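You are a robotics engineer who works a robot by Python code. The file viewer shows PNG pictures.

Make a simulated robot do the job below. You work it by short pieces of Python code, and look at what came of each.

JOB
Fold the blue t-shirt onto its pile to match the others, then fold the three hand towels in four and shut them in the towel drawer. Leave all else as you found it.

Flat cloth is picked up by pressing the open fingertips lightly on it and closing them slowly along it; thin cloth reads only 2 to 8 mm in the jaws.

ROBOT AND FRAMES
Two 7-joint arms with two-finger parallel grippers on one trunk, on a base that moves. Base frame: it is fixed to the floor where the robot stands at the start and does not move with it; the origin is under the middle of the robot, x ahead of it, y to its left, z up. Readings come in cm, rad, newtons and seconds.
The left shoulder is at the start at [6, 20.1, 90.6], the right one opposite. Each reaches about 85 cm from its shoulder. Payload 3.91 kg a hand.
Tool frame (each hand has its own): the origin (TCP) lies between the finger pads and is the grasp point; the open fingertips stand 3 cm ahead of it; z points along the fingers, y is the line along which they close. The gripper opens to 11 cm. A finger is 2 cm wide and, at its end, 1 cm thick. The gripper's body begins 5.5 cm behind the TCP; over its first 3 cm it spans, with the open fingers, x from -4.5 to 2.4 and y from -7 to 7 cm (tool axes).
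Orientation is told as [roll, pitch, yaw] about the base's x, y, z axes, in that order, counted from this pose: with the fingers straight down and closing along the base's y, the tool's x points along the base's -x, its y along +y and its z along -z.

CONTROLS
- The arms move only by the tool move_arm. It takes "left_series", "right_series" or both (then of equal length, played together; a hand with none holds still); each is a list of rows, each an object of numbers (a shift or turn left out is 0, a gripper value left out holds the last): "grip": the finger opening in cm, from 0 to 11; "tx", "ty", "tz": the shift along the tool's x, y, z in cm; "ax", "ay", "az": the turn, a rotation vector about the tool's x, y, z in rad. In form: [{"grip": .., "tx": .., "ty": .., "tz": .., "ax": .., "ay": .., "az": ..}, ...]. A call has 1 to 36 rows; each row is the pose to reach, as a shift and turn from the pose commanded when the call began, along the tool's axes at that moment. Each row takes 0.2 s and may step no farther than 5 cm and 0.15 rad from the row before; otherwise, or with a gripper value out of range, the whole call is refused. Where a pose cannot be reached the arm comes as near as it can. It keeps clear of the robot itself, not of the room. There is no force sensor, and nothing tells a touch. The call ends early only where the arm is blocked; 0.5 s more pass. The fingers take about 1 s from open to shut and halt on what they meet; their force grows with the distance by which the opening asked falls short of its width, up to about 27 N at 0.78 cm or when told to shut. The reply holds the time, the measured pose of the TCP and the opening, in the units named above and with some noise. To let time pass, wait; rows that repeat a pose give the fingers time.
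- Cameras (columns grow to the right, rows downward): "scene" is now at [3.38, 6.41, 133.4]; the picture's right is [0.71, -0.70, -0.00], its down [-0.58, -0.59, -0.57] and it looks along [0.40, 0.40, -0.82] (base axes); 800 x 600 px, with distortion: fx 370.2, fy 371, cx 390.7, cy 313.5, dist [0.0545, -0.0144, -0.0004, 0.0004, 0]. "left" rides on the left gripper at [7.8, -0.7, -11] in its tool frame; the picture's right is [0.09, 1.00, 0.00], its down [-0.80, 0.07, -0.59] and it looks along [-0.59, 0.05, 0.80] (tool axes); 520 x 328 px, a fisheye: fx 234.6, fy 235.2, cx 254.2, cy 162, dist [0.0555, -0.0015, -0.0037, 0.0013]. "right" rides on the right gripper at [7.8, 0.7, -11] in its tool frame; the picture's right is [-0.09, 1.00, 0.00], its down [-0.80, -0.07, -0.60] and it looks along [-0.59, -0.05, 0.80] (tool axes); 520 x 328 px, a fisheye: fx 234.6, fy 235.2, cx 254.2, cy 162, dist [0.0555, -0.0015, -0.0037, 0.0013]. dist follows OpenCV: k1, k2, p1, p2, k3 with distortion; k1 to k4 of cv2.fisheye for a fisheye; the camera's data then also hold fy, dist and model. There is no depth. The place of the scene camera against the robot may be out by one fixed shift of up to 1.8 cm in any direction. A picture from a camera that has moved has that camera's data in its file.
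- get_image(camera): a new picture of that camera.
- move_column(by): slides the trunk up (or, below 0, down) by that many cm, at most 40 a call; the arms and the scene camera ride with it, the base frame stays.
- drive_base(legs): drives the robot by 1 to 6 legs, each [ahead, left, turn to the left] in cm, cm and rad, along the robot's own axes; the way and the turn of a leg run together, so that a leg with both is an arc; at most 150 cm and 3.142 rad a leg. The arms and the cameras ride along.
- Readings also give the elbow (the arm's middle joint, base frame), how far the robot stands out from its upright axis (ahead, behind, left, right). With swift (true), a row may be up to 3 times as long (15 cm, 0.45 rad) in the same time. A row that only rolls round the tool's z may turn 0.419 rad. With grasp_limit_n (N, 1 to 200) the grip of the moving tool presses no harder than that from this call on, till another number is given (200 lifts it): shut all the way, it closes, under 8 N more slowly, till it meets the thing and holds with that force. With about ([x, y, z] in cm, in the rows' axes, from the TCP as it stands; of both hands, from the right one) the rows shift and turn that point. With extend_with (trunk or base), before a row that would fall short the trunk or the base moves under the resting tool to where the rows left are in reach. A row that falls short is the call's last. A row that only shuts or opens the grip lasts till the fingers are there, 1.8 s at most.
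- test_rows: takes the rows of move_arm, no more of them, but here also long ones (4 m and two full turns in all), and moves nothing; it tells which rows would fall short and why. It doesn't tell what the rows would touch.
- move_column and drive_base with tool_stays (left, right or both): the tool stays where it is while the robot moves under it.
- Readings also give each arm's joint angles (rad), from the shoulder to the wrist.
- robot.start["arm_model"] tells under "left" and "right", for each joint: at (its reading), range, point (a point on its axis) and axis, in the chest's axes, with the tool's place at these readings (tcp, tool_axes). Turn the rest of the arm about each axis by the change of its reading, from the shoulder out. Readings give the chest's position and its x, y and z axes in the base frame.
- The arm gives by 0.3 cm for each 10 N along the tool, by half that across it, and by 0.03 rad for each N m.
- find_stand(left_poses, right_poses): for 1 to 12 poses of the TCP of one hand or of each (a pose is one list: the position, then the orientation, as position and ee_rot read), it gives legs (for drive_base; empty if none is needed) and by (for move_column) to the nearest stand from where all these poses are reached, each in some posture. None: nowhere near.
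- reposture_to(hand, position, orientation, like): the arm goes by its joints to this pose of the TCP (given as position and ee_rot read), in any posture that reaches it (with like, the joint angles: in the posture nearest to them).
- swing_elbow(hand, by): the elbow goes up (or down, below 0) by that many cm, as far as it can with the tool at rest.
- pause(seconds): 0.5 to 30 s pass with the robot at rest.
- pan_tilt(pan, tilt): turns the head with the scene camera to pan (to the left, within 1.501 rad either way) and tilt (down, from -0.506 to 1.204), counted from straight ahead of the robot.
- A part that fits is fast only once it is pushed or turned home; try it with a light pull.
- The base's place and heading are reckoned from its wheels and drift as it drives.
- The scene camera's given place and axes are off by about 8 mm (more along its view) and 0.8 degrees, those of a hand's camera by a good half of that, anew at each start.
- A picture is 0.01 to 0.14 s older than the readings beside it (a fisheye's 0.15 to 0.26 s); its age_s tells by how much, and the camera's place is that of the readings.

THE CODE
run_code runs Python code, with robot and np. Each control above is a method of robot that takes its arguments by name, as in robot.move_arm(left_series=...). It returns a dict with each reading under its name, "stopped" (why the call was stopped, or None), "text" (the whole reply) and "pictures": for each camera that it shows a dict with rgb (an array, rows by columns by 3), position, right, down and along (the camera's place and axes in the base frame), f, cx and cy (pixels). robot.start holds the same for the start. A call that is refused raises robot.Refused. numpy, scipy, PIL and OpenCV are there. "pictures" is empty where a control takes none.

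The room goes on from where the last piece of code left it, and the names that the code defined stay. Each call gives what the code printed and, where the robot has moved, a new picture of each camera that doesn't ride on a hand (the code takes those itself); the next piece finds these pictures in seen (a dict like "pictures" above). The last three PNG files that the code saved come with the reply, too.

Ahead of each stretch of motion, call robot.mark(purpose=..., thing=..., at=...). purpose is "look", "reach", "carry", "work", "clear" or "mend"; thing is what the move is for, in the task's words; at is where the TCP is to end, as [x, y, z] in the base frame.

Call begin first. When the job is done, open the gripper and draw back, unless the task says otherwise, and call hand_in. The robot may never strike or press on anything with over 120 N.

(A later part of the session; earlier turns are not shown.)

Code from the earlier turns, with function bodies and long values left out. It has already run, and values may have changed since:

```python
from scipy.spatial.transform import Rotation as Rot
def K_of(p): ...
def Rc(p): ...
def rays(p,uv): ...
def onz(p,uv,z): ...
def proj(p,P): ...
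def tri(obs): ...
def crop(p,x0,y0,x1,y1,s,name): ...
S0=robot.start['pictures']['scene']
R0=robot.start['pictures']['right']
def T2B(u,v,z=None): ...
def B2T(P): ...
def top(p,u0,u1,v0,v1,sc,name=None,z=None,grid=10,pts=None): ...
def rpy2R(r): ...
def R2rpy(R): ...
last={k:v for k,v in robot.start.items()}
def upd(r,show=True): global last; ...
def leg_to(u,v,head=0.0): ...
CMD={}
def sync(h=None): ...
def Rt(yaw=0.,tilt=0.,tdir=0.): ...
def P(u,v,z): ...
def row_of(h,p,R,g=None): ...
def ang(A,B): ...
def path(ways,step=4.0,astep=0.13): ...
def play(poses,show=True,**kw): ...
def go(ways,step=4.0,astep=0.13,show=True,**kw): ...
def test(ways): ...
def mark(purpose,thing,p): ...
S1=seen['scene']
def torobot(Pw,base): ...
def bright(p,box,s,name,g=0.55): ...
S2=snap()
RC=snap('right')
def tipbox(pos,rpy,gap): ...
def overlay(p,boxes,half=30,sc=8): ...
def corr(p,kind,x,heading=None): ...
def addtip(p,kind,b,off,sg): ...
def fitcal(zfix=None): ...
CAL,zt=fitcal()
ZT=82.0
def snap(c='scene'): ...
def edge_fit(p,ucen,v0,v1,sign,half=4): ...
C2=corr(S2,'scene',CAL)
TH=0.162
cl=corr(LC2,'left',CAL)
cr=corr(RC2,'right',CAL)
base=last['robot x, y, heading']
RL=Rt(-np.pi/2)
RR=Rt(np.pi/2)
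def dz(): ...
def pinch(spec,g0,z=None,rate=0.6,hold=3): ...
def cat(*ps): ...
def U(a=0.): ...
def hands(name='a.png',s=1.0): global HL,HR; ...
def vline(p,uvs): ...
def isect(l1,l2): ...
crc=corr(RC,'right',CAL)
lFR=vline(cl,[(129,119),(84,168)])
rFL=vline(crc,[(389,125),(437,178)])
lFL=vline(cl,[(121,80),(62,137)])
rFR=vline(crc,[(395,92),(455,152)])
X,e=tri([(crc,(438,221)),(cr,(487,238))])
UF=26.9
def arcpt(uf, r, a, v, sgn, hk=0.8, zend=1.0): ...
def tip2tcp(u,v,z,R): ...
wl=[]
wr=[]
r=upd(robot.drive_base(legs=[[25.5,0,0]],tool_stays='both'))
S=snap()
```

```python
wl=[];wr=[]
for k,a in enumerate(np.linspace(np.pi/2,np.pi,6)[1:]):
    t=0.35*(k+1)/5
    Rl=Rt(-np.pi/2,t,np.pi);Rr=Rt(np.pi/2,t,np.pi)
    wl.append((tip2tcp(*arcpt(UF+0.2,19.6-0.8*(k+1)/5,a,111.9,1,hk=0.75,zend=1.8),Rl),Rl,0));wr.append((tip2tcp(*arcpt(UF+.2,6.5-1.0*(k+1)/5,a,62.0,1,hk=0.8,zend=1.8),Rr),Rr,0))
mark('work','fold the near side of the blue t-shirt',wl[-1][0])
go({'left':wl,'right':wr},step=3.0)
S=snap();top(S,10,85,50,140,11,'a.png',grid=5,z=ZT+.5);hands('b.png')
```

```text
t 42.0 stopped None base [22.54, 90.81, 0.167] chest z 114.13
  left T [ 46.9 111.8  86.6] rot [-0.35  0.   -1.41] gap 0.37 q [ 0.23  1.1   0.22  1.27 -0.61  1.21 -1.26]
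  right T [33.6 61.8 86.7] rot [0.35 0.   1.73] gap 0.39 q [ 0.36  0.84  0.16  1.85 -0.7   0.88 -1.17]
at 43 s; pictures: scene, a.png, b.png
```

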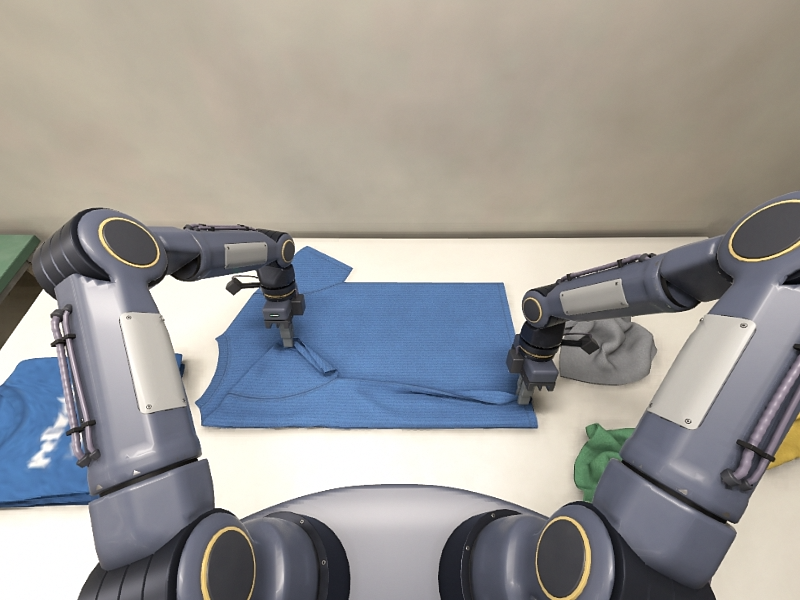

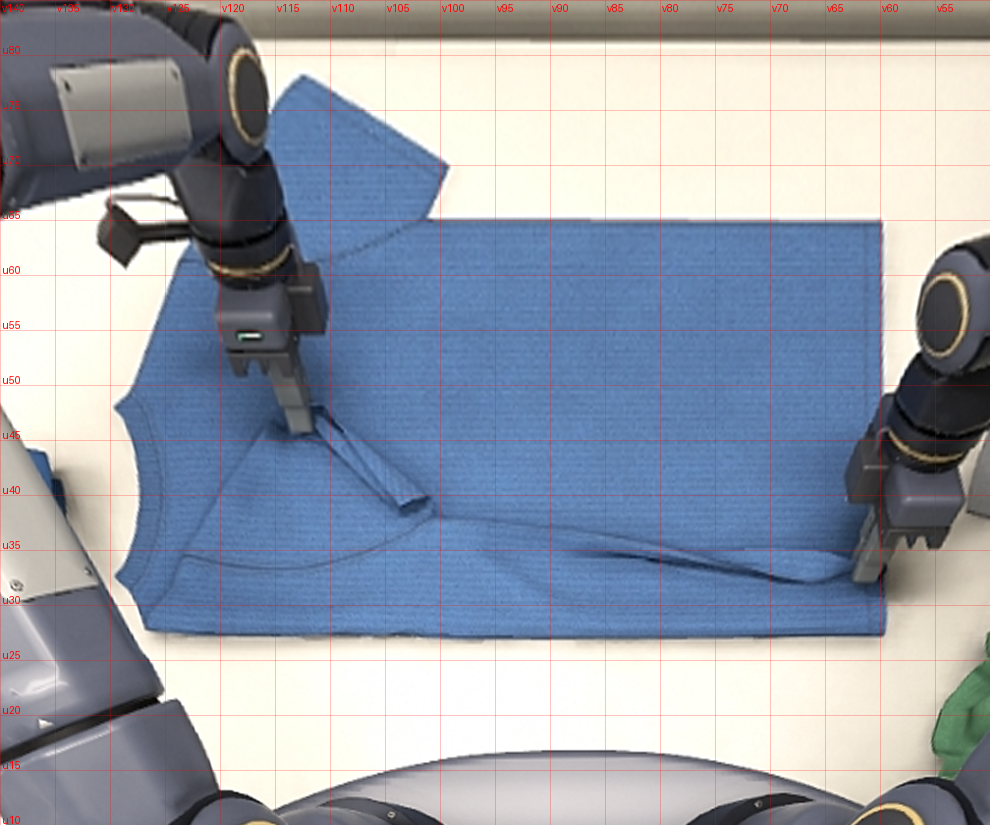

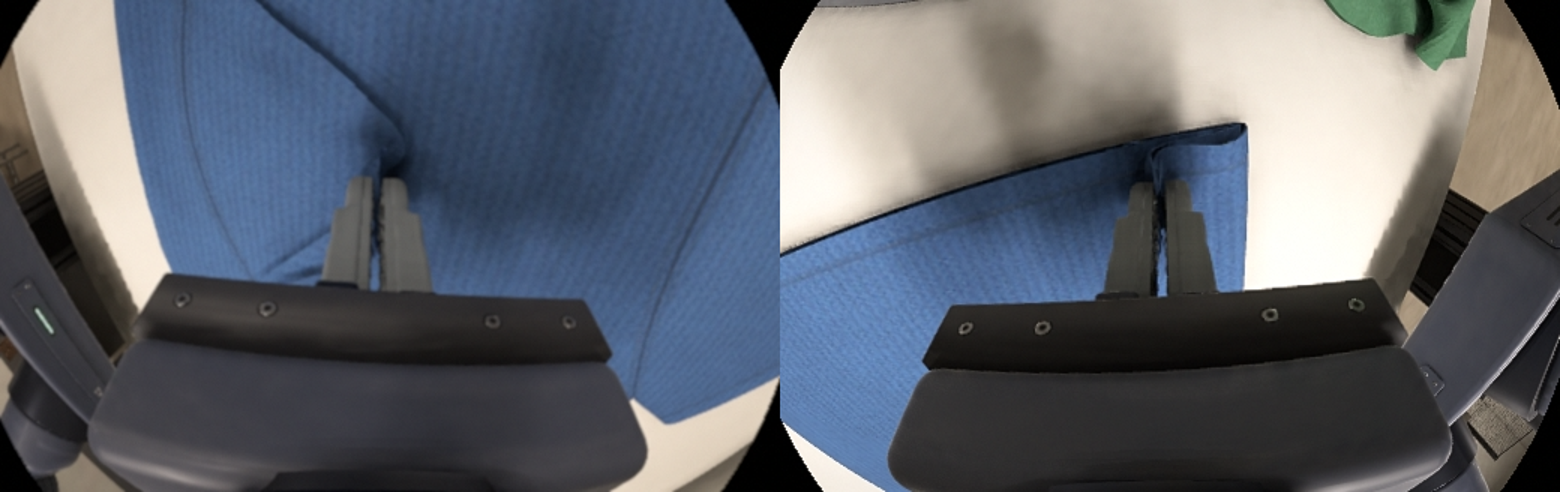

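```python
def tipT(h): return B2T(CMD[h][0]+3*CMD[h][1][:,2])
tl,tr=tipT('left'),tipT('right');print(tl,tr)
mark('clear','the blue t-shirt, near side',P(56,112,92))
w={'left':[(tip2tcp(tl[0]+0.7,tl[1],83.8,CMD['left'][1]),None,1.8),(tip2tcp(tl[0]+2.5,tl[1],83.6,RL),RL,5),(P(tl[0]+8,tl[1],86.4),RL,5),(P(62,113,93),Rt(-np.pi/2+0.17),5)],
   'right':[(tip2tcp(tr[0]+0.7,tr[1],83.8,CMD['right'][1]),None,1.8),(tip2tcp(tr[0]+2.5,tr[1],83.6,RR),RR,5),(P(tr[0]+8,tr[1],86.4),RR,5),(P(57,70,93),Rt(np.pi/2+0.17),5)]}
go(w,step=[0.4,0.8,1.5,4],astep=0.12)
S=snap();top(S,10,85,50,140,11,'a.png',grid=5,z=ZT+.5)
```

```text
[ 45.9 111.9  83.8] [32.6 62.  83.8]
t 46.0 stopped None base [22.54, 90.81, 0.167] chest z 114.02
  left T [ 62.  112.9  93. ] rot [-0.   -0.   -1.24] gap 5.06 q [ 0.15  1.18  0.24  0.81 -0.61  1.21 -1.23]
  right T [56.9 69.8 92.9] rot [0.  0.  1.9] gap 4.96 q [ 0.13  1.04  0.29  1.16 -0.7   1.07 -1.34]
at 46 s; pictures: scene, a.png
```

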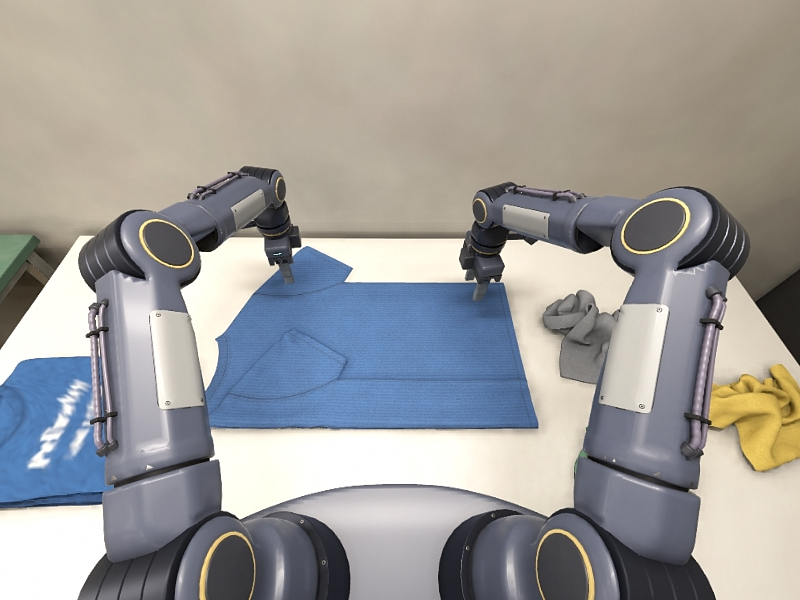

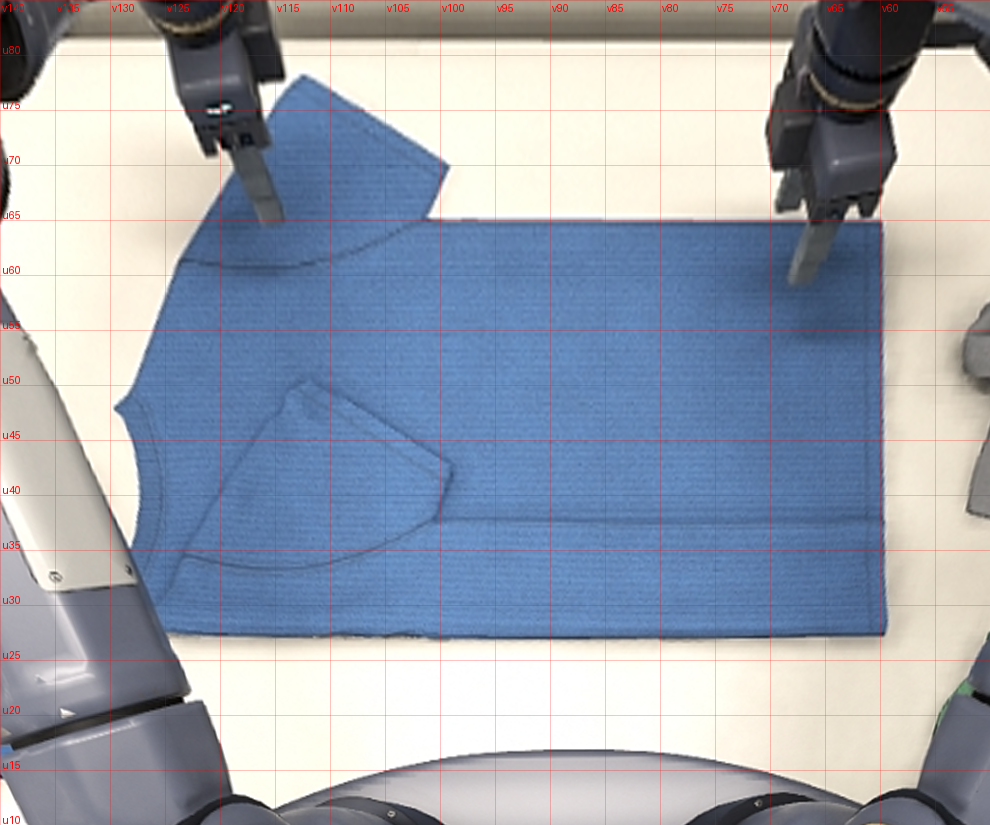

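```python
mark('reach','the blue t-shirt, far sleeve and hem corner',P(76,111.7,85))
leg=leg_to(4.2,89,head=-0.17);print(leg)
r=upd(robot.drive_base(legs=[leg]));sync()
print(B2T(np.r_[last['robot x, y, heading'][:2],0]))
S=snap();top(S,10,85,50,140,11,'a.png',grid=5,z=ZT+.2);hands('b.png')
print(test({'left':[(P(76.4,111.7,88),RL,5),(P(76.4,111.7,84.9),RL,5)],'right':[(P(63.2,61.9,88),RR,5),(P(63.2,61.9,84.9),RR,5)]}))
```

```text
[7.813875274782366, 1.2153502836745862, -0.17500000000000002]
t 47.4 stopped None base [30.25, 92.82, 0.003] chest z 114.01
  left T [ 73.1 102.   92.8] rot [ 0.    0.   -1.41] gap 5.06 q [ 0.15  1.18  0.24  0.81 -0.61  1.21 -1.23]
  right T [60.8 60.2 93. ] rot [0.   0.   1.73] gap 4.96 q [ 0.13  1.04  0.29  1.17 -0.7   1.07 -1.34]
[ 4.25585746 89.17353914  0.        ]
every row is in reach
at 47 s; pictures: scene, a.png, b.png
```

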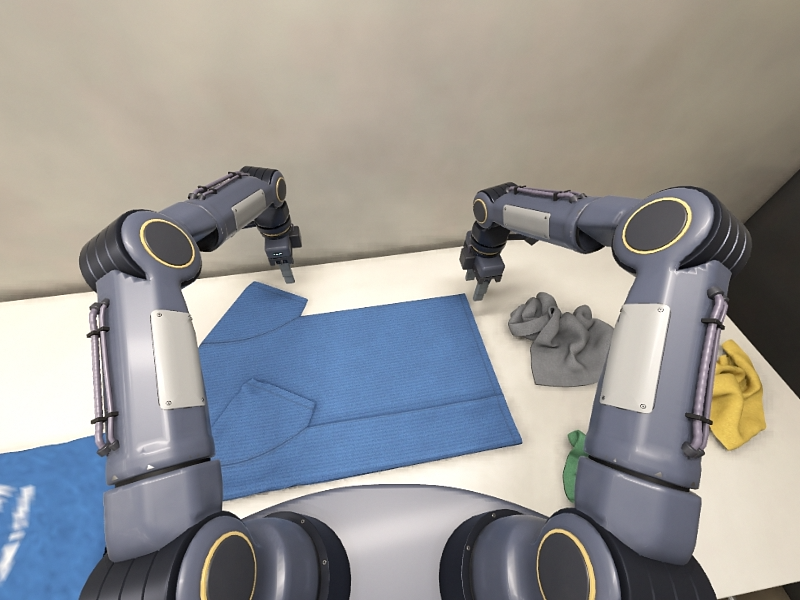

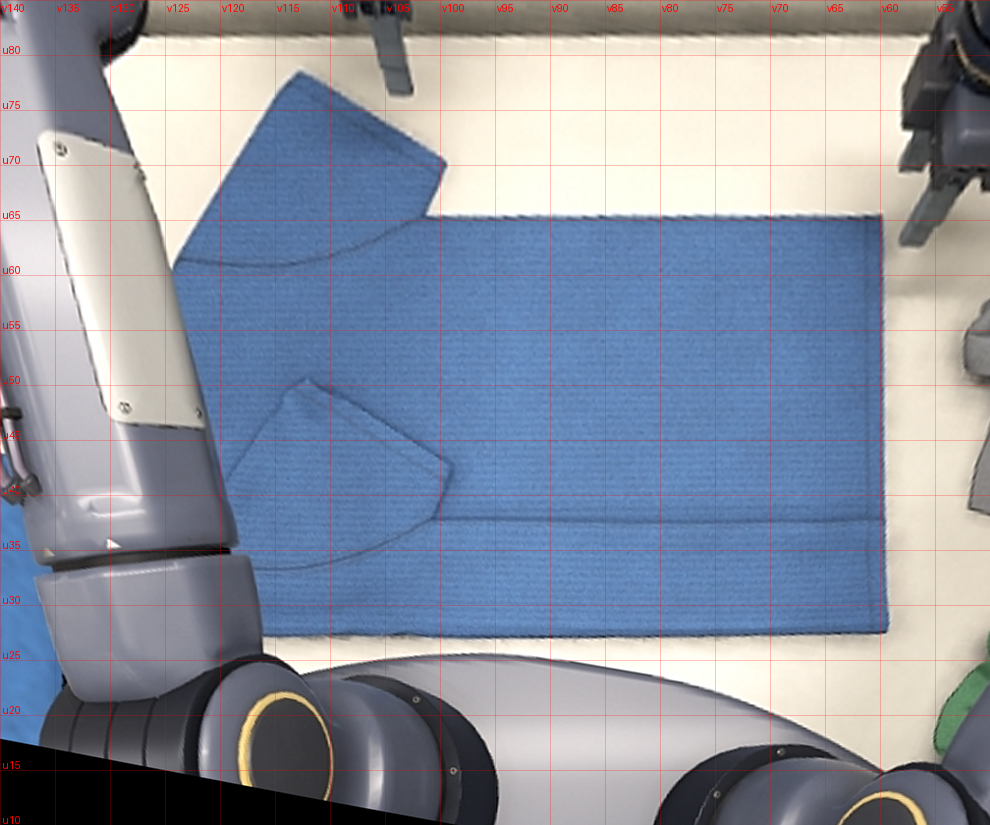

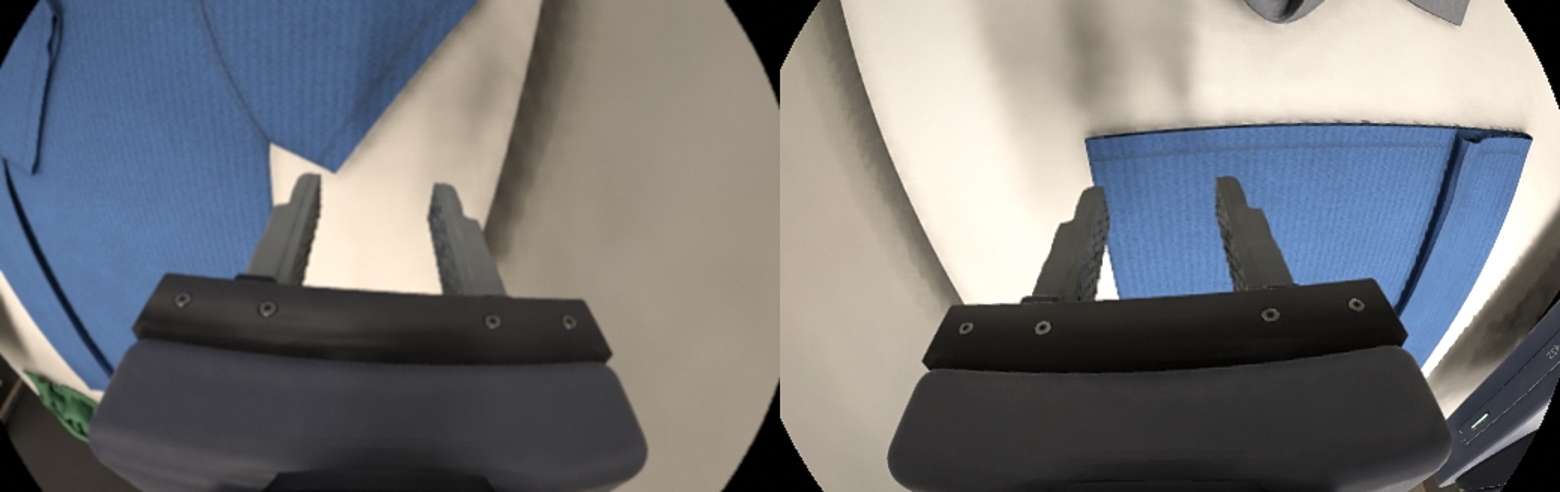

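```python
r0=corr(R0,'right',CAL);s0=corr(S0,'scene',CAL)
print('floor/back wall',B2T(onz(r0,[(234,197),(260,194),(288,189)],0)).round(1))
print('floor/right wall',B2T(onz(r0,[(148,0),(190,100),(228,190)],0)).round(1))
print('table corner seen then',B2T(onz(r0,[(281.2,150)],82)).round(1),B2T(onz(s0,[(579.2,357.3),(694,117)],82)).round(1))
# room corner (vertical edge) in scene pictures
bright(S,(650,120,800,400),3,'a.png');bright(R0,(180,140,330,220),7,'b.png',g=0.45)
for p in (C2,S): print(B2T(p['position']).round(1))
bright(S2,(650,120,800,400),3,'c.png')
```

```text
floor/back wall [[ 84.3 -35.4  -0. ]
 [ 85.6 -19.5  -0. ]
 [ 85.9  -2.5   0. ]]
floor/right wall [[-28.4 -39.    0. ]
 [ 19.8 -37.2   0. ]
 [ 77.8 -37.1  -0. ]]
table corner seen then [[ 2.3  0.5 82. ]] [[ 2.6  0.7 82. ]
 [83.6  2.  82. ]]
[-23.2  88.7 153.3]
[ 10.7  88.4 156.8]
at 47 s; pictures: a.png, b.png, c.png
```

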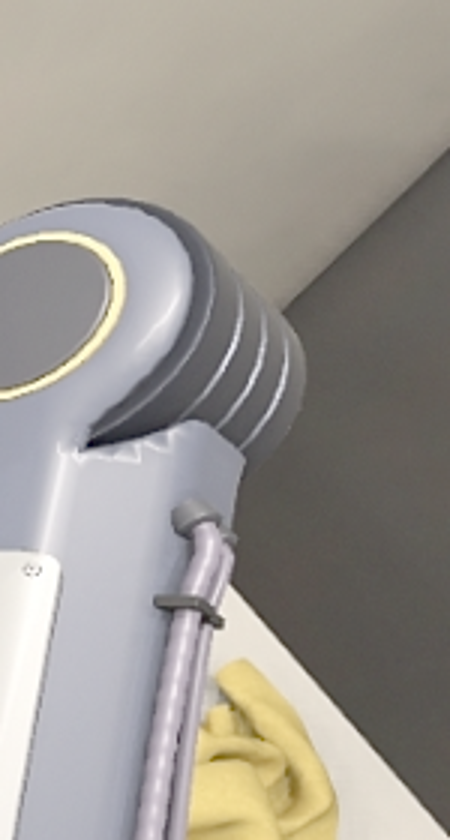

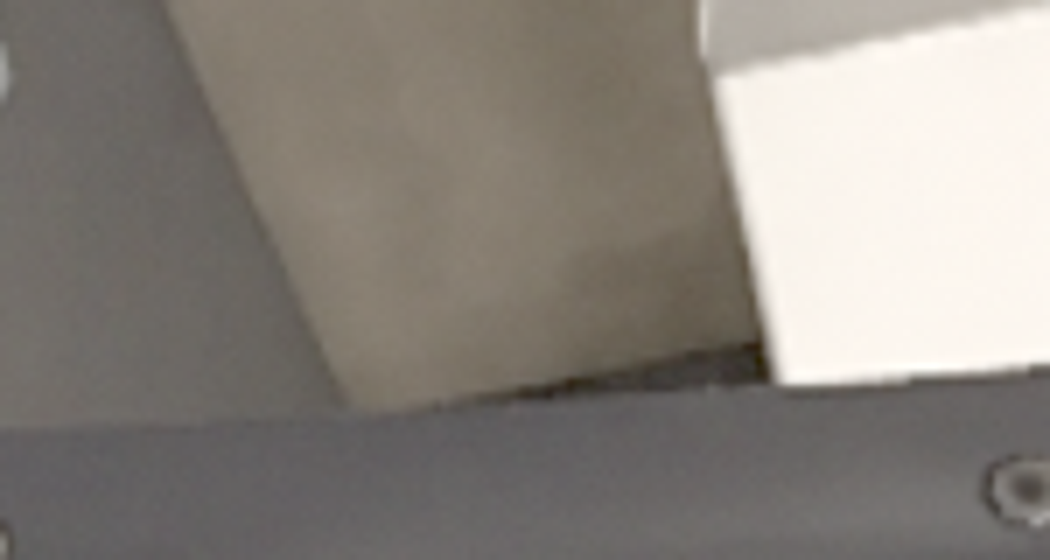

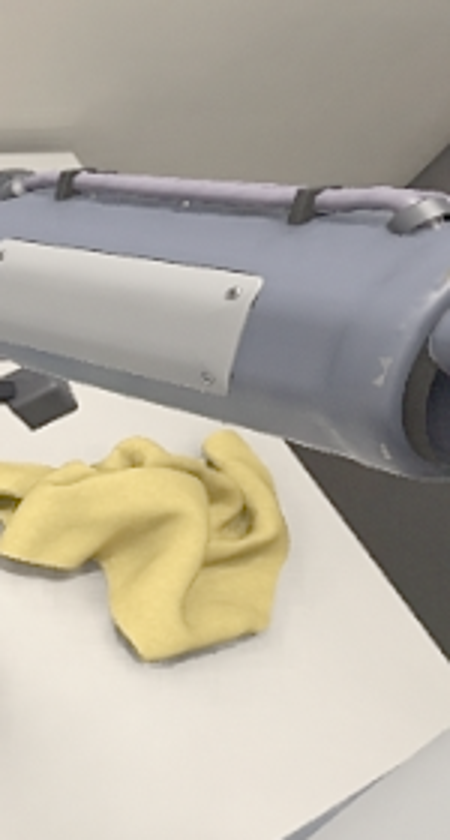

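```python
def azT(p,uv):
    d=rays(p,uv);return B2T(p['position'])[:2],np.arctan2(d[:,1],d[:,0])-TH
l1=azT(S,[(745,223.5),(799,170)]);l2=azT(C2,[(787,181.5),(799,168.5)]);print(l1,l2)
for l in(l1,l2):
    a=l[1].mean();print('u at v=-38.5',l[0][0]+(-38.5-l[0][1])/np.tan(a))
bright(S0,(620,60,800,300),3.5,'a.png')
```

```text
(array([10.71935343, 88.42348296]), array([-1.04922211, -1.04825539])) (array([-23.18530974,  88.70082108]), array([-0.87659995, -0.87518768]))
u at v=-38.5 83.73807278105429
u at v=-38.5 82.85077853443224
at 47 s; pictures: a.png
```

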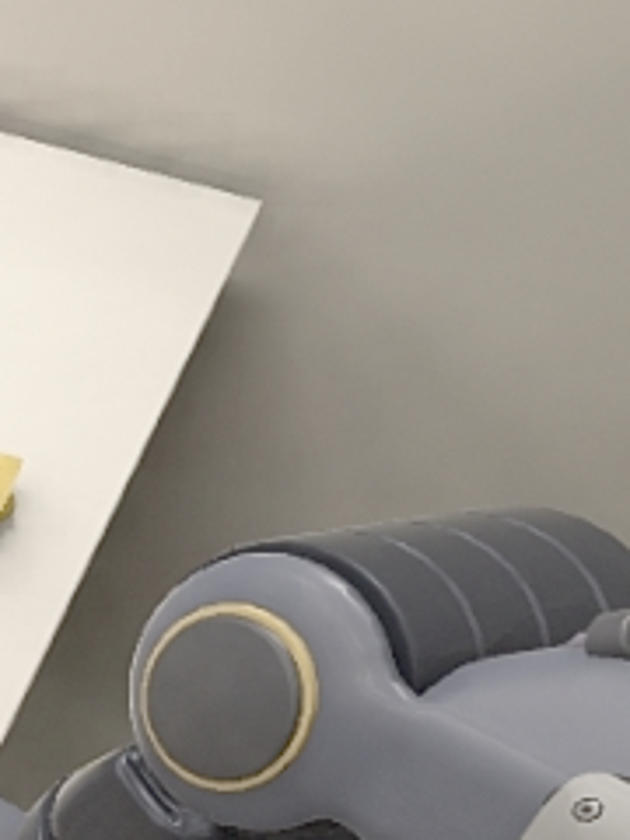

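```python
print(B2T(onz(HL,[(333/1.5,172/1.5),(271/1.5,143/1.5)],ZT+.2)).round(1),B2T(onz(HR,[((1086-780)/1.5,138/1.5),((1532-780)/1.5,137/1.5)],ZT+.2)).round(1))
go({'left':[(P(74.8,110.8,88),RL,6.5),(P(74.8,110.8,86),RL,6.5),(P(74.8,110.8,84.9),RL,6.5)],'right':[(P(63.2,61.9,88),RR,5),(P(63.2,61.9,86),RR,5),(P(63.2,61.9,84.9),RR,5)]},step=[3,1.5,0.6]);print(dz())
hands('b.png')
```

```text
[[ 70.1  99.3  82.2]
 [ 65.9 101.2  82.2]] [[65.5 59.7 82.2]
 [27.4 60.  82.2]]
t 49.3 stopped None base [30.24, 92.82, 0.005] chest z 114.08
  left T [ 74.9 110.7  85.3] rot [ 0.   0.  -1.4] gap 6.54 q [ 0.3   1.33  0.22  0.62 -0.61  1.16 -1.43]
  right T [63.1 62.1 85.4] rot [0.   0.   1.73] gap 4.96 q [ 0.12  1.26  0.25  1.   -0.72  1.01 -1.34]
{'left': np.float64(0.44), 'right': np.float64(0.46)}
at 49 s; pictures: scene, b.png
```

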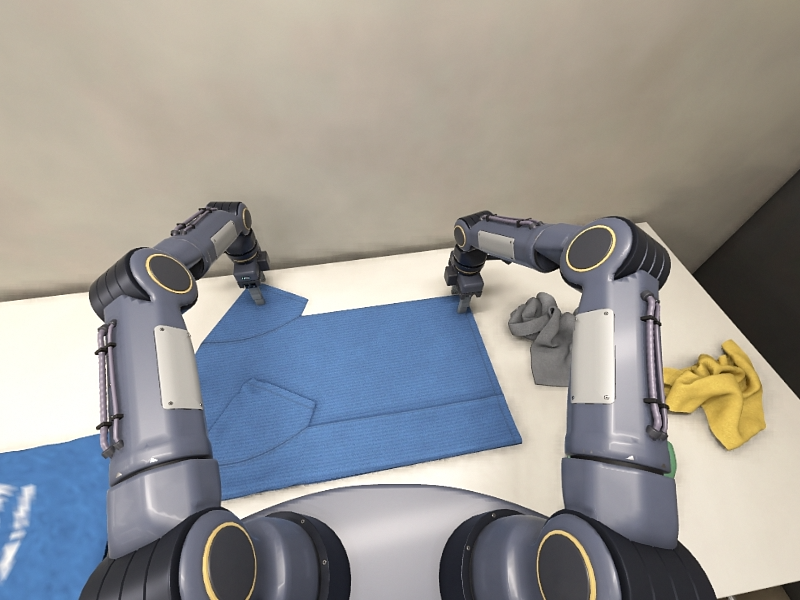

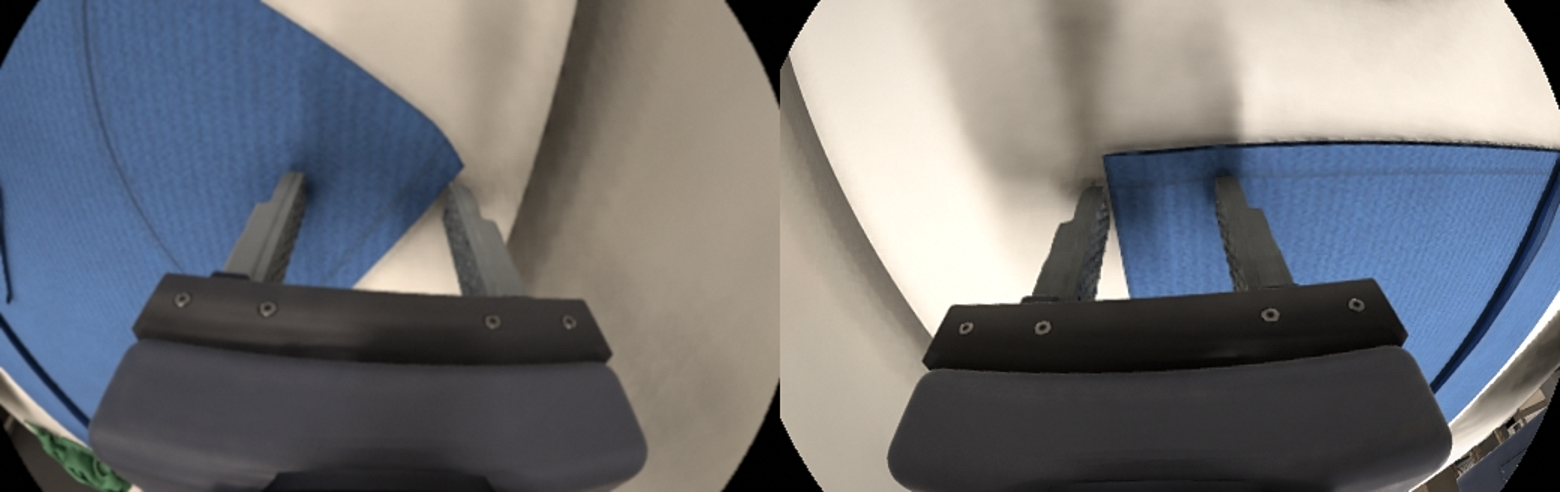

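```python
mark('work','fold the far side of the blue t-shirt',P(38.4,110.8,86.5))
pl=pinch({'left':-U()},6.5,z=85.1,rate=0.7);pr=pinch({'right':-U()},5.0,z=85.1,rate=0.5)
print(len(pl['left']),len(pr['right']))
play({**pl,**pr})
UF=55.0
wl=[];wr=[]
for a in np.linspace(0.4,np.pi/2,5):
    wl.append((tip2tcp(*arcpt(UF,16.6,a,110.8,-1),RL),RL,0));wr.append((tip2tcp(*arcpt(UF,5.9,a,61.9,-1,hk=0.85),RR),RR,0))
go({'left':wl,'right':wr},step=2.5)
hands('b.png')
wl=[];wr=[]
for k,a in enumerate(np.linspace(np.pi/2,np.pi,6)[1:]):
    t=(k+1)/5
    Rl=Rt(-np.pi/2,0.15*t,0);Rr=Rt(np.pi/2,0.35*t,0)
    wl.append((tip2tcp(*arcpt(UF,16.6,a,110.8,-1,hk=0.75,zend=2.1),Rl),Rl,0));wr.append((tip2tcp(*arcpt(UF,5.9,a,61.9,-1,hk=0.75,zend=1.9),Rr),Rr,0))
Rl2=Rt(-np.pi/2,0.15,np.pi)
print(test({'left':wl+[(tip2tcp(30,110.8,84,Rl2),Rl2,5)],'right':wr+[(P(41,61.9,86.5),RR,5)]}))
```

```text
13 13
t 52.0 stopped None base [30.24, 92.82, 0.005] chest z 114.05
  left T [ 71.7 110.9  85.3] rot [ 0.   -0.   -1.41] gap 0.39 q [ 0.33  1.22  0.2   0.88 -0.62  1.04 -1.35]
  right T [60.8 62.1 85.3] rot [0.   0.   1.73] gap 0.51 q [ 0.13  1.2   0.24  1.14 -0.73  0.94 -1.29]
t 54.7 stopped None base [30.24, 92.82, 0.005] chest z 114.07
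  left T [ 54.9 110.8  99. ] rot [ 0.   -0.   -1.41] gap 0.39 q [ 0.35  0.56  0.24  1.74 -0.62  0.9  -1.15]
  right T [55.  62.1 90.6] rot [0.   0.   1.73] gap 0.47 q [ 0.13  0.96  0.23  1.46 -0.73  0.88 -1.21]
left hand would fall short: row 6 (row 6: the arm would meet the robot's body; short by 0.6 cm and 0.017 rad; the last pose is in reach with the trunk moved by -5.0 cm; with extend_with the robot looks for a place from which the rows are in reach)
at 56 s; pictures: scene, b.png
```

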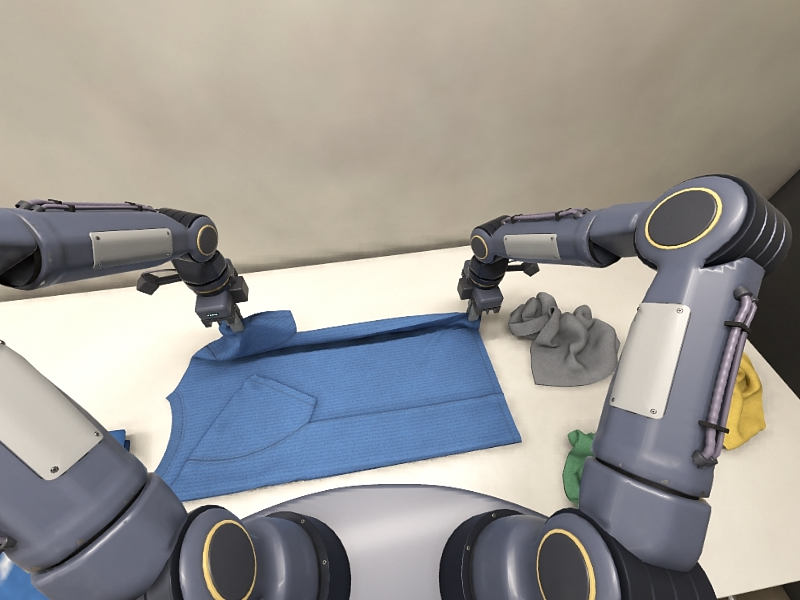

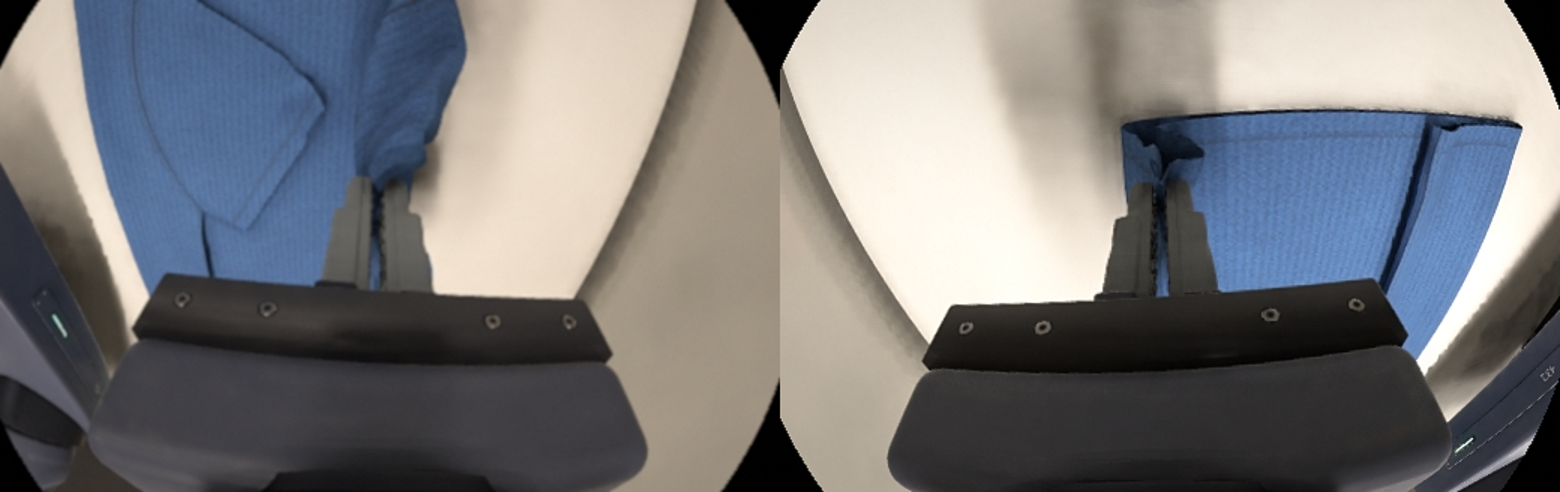

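```python
go({'left':wl,'right':wr},step=3.0)
S=snap();top(S,15,70,50,140,11,'a.png',grid=5,z=ZT+.5);hands('b.png')
```

```text
t 58.5 stopped None base [30.24, 92.82, 0.005] chest z 114.08
  left T [ 37.9 110.7  87.1] rot [ 0.15  0.   -1.41] gap 0.39 q [ 0.38  0.64  0.01  2.44 -2.2   0.36  0.38]
  right T [48.1 62.  86.8] rot [-0.35 -0.    1.73] gap 0.34 q [-0.37  0.96 -0.57  1.98 -1.21 -0.17 -0.47]
at 59 s; pictures: scene, a.png, b.png
```

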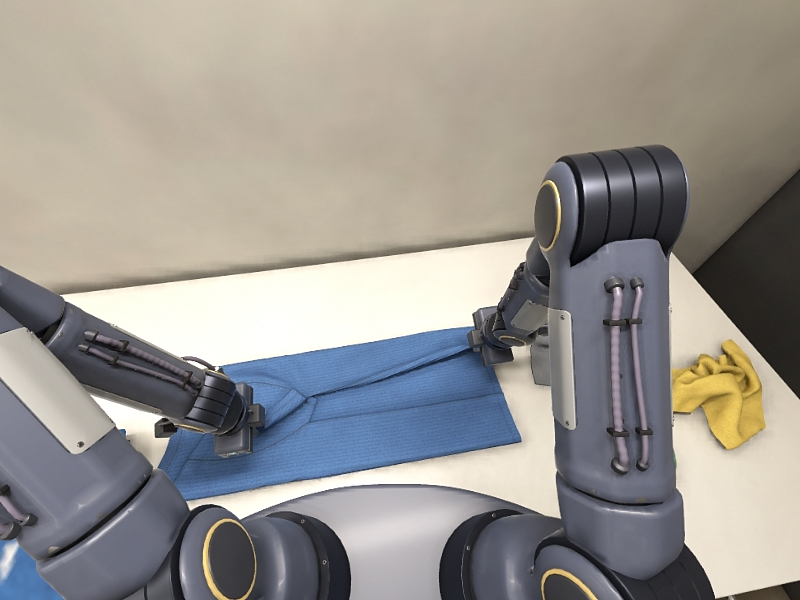

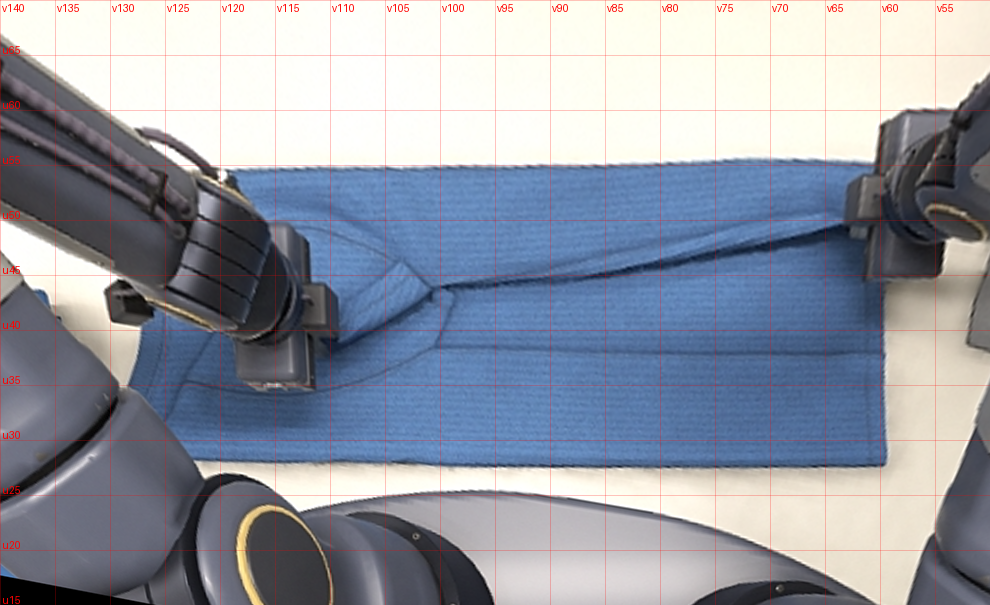

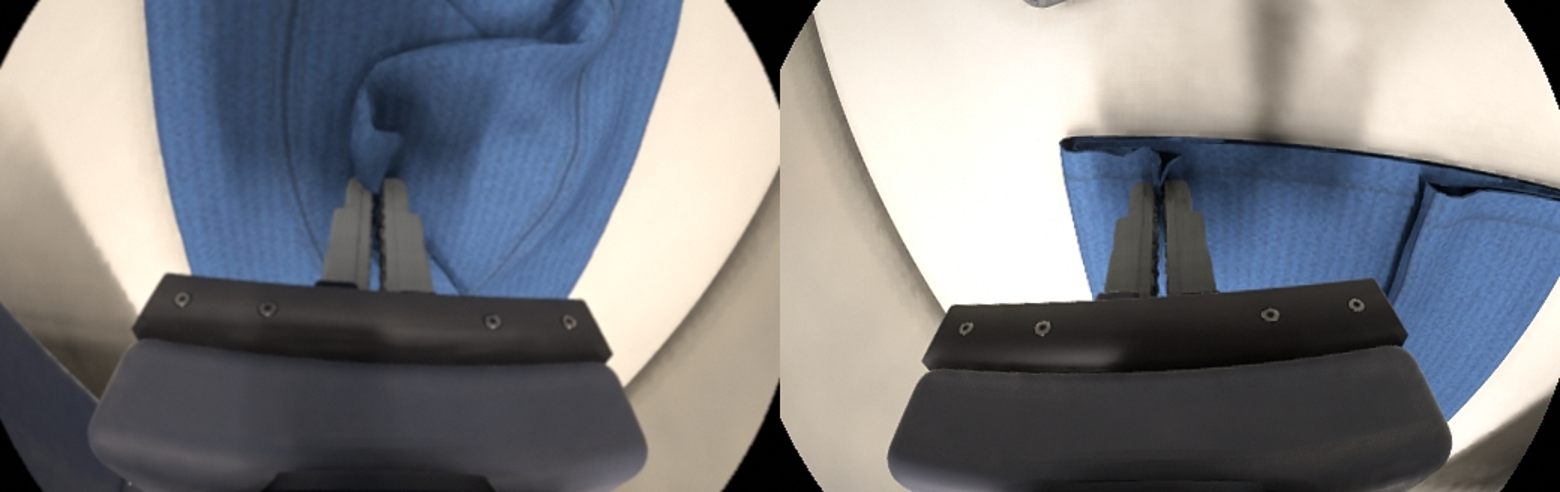

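```python
tl,tr=tipT('left'),tipT('right');print(tl,tr)
mark('clear','the blue t-shirt, far side',P(36,115,97))
Rl2=Rt(-np.pi/2,0.25,np.pi)
w={'left':[(tip2tcp(tl[0]-0.7,tl[1],84.1,RL),RL,1.6),(tip2tcp(tl[0]-2.2,tl[1],83.9,RL),RL,4),(tip2tcp(30.2,tl[1],84.4,Rl2),Rl2,4),(P(37,116,98),RL,5)],
   'right':[(tip2tcp(tr[0]-0.7,tr[1],83.8,CMD['right'][1]),None,1.8),(tip2tcp(tr[0]-2.5,tr[1],83.6,RR),RR,5),(P(tr[0]-8,tr[1],86.4),RR,5),(P(42,70,98),RR,5)]}
print(test(w))
go(w,step=[0.4,0.8,1.5,4],astep=0.12)
S=snap();top(S,15,70,50,140,11,'a.png',grid=5,z=ZT+.5);hands('b.png')
```

```text
[ 38.4 110.8  84.1] [49.1 61.9 83.9]
every row is in reach
t 62.3 stopped None base [30.24, 92.82, 0.005] chest z 113.98
  left T [ 36.9 116.   98.2] rot [-0.    0.   -1.41] gap 4.96 q [ 0.56  0.16  0.18  2.34 -0.65  0.61 -1.27]
  right T [41.9 70.4 98.1] rot [ 0.   -0.    1.73] gap 5.03 q [ 0.04  0.62  0.37  1.99 -0.78  0.83 -0.85]
at 62 s; pictures: scene, a.png, b.png
```

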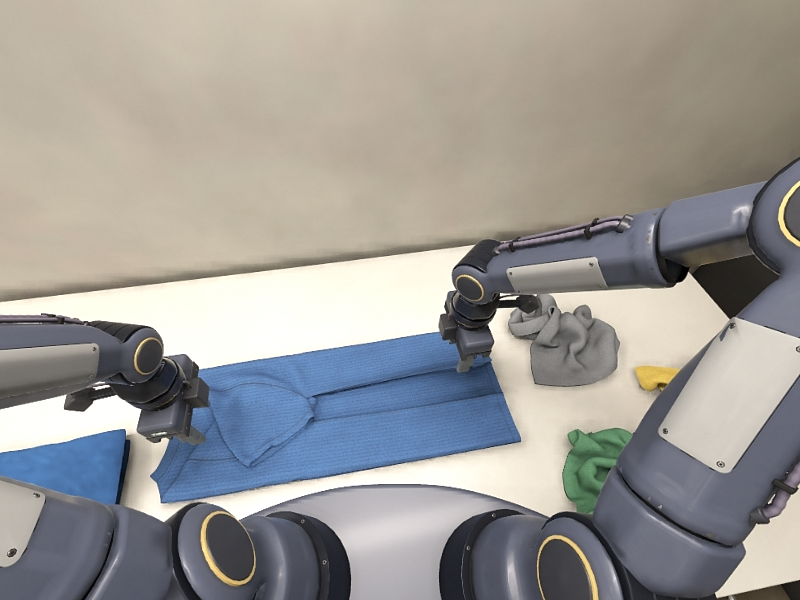

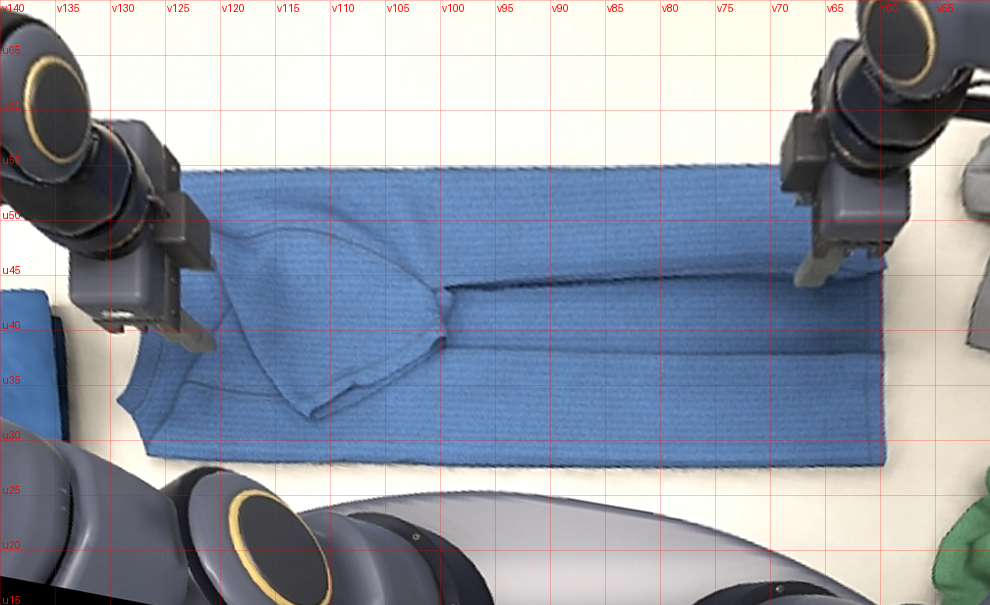

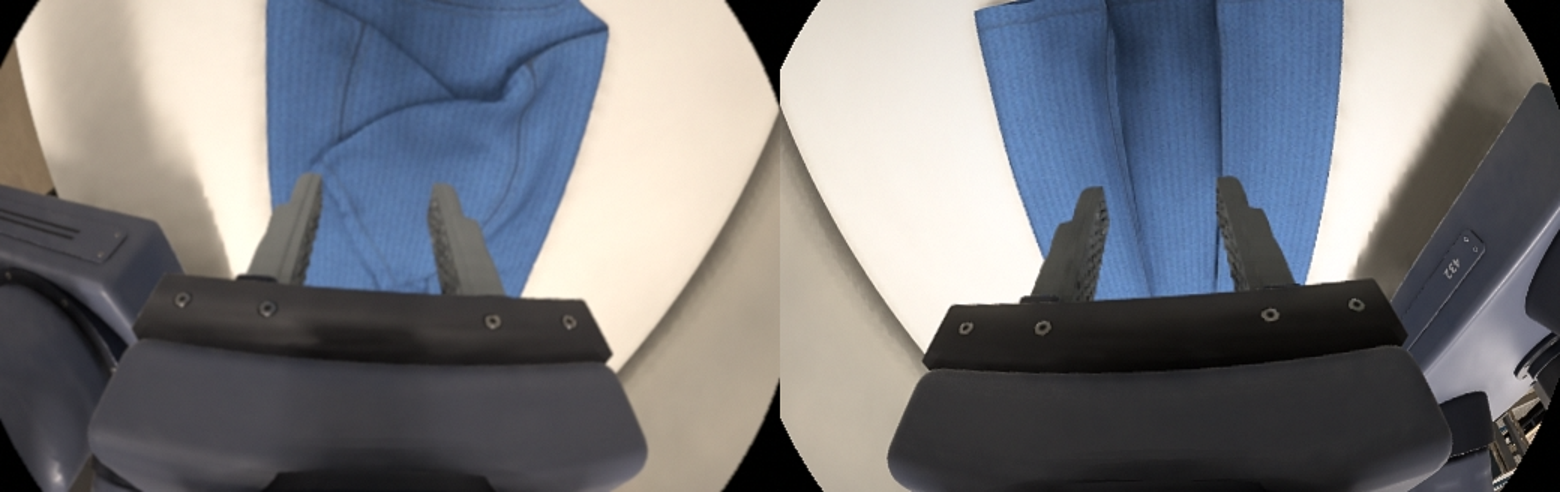

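```python
bs=[-3.1,86.73,0.169]
print('base outline',torobot(onz(cl,[(95,66),(100,48),(115,36),(150,34),(185,35),(199,42),(114,138),(128,147),(150,150),(176,151)],24),bs))
print('base outline R',torobot(onz(crc,[(390,54),(410,58),(419,75),(400,145),(385,152),(370,153)],24),bs))
c1=corr(S1,'scene',CAL)
print('leg foot',B2T(onz(c1,[(262,484),(270,476)],0)).round(1),B2T(onz(C2,[(166,497),(172,490)],0)).round(1),'corner',B2T(onz(c1,[(135,393)],82)).round(1))
print('right leg foot',B2T(onz(s0,[(466,458),(475,461)],0)).round(1))
def test_at(stand,ways):
    u,v,hd=stand;x,y,h=last['robot x, y, heading']
    Rz=Rot.from_euler('z',h-(TH+hd)).as_matrix();c=P(u,v,0)
    w={k:[(Rz@(p-c)+np.array([x,y,0]),Rz@R,g) for p,R,g in ww] for k,ww in ways.items()}
    return test(w)
Lf=Rt(-np.pi+1e-3);Rn=Rt(0)
for stand in [(-8,122,-0.25),(-8,110,-0.25),(-6,105,-0.35)]:
    print(stand,test_at(stand,{'left':[(P(52,130,96),Rt(-2.3),6),(P(52.3,125.5,92),Lf,6),(P(52.3,125.5,85),Lf,6),(P(52.3,110,108),Lf,6)],'right':[(P(30,110,96),Rt(0.7),6),(P(30.2,125.5,92),Rn,6),(P(30.2,125.5,85),Rn,6),(P(30.2,110,108),Rn,6)]}))
bright(S2,(0,420,260,520),4,'a.png')
```

```text
base outline [[-23.8, 13.2], [-20.4, 19.9], [-13.3, 23.9], [0.4, 23.9], [12.8, 23.4], [17.6, 21.1], [-21.8, -18.8], [-15.6, -23.0], [-5.1, -23.8], [6.9, -23.4]]
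base outline R [[-6.0, -24.0], [-16.0, -23.0], [-22.3, -16.0], [-21.3, 19.5], [-13.6, 23.2], [-5.2, 23.2]]
leg foot [[  2.1 172.    0. ]
 [  5.2 169.8   0. ]] [[  2.3 171.2   0. ]
 [  4.6 169.9   0. ]] corner [[-1.000e-01  1.754e+02  8.200e+01]]
right leg foot [[4.3 5.6 0. ]
 [5.3 2.7 0. ]]
(-8, 122, -0.25) every row is in reach
(-8, 110, -0.25) every row is in reach
(-6, 105, -0.35) every row is in reach
at 62 s; pictures: scene, a.png
```

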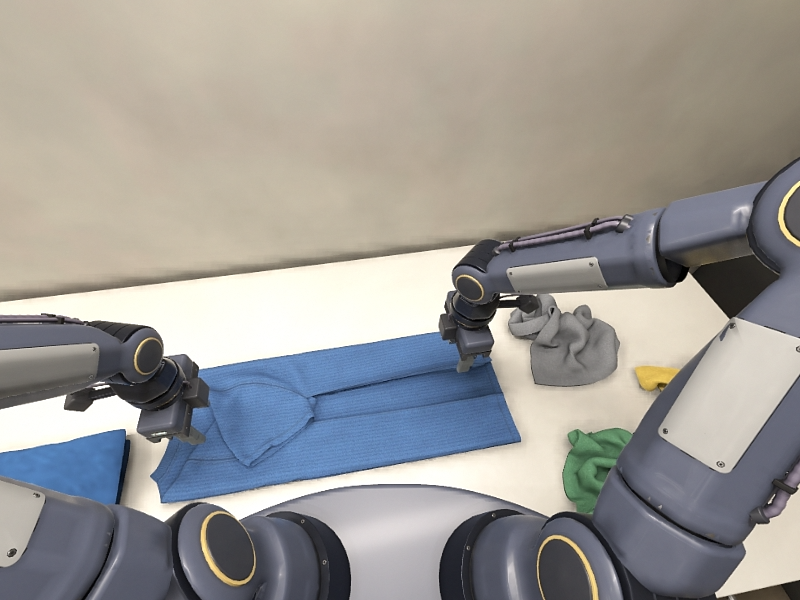

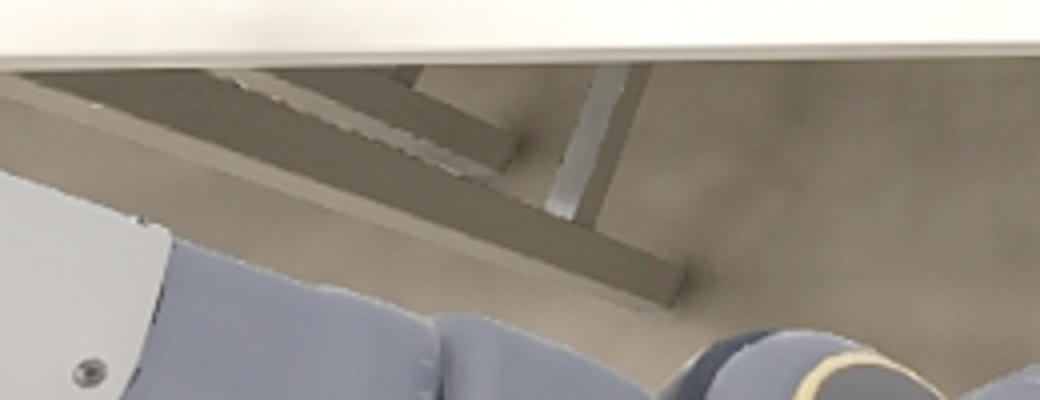

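```python
for stand in [(-7,82,-0.35),(-7,85,-0.35)]:
    print(stand,test_at(stand,{'left':[(P(52,108,98),Rt(-2.3),6),(P(52.3,94,114),Lf,6),(P(52.3,75,105),Lf,6),(P(52.3,63,87),Rt(-np.pi+1e-3,0.2,np.pi/2),6),(P(52.3,57,87),Lf,6)],'right':[(P(30,75,100),Rt(0.7),6),(P(30.2,94,114),Rn,6),(P(30.2,75,105),Rn,6),(P(30.2,63,87),Rt(0,0.2,np.pi/2),6),(P(30.2,57,87),Rn,6)]}))
mark('reach','the blue t-shirt, its two shoulders',P(52.3,125.5,92))
leg=leg_to(-7,108,head=-0.33);print(leg)
r=upd(robot.drive_base(legs=[leg]));sync()
print(B2T(np.r_[last['robot x, y, heading'][:2],0]))
S=snap();top(S,-5,85,45,180,8,'a.png',grid=5,z=ZT+.3)
```

```text
(-7, 82, -0.35) every row is in reach
(-7, 85, -0.35) every row is in reach
[-15.472206541898586, 15.57751743052801, -0.17300000000000001]
t 64.5 stopped None base [16.37, 109.47, -0.17] chest z 114.02
  left T [ 29.9 128.9  98.2] rot [-0.   -0.   -1.58] gap 4.96 q [ 0.57  0.16  0.18  2.34 -0.64  0.61 -1.27]
  right T [27.  83.  98.2] rot [ 0.   -0.    1.56] gap 5.03 q [ 0.04  0.62  0.37  1.99 -0.78  0.83 -0.85]
[ -6.75688968 107.84427293   0.        ]
at 65 s; pictures: scene, a.png
```

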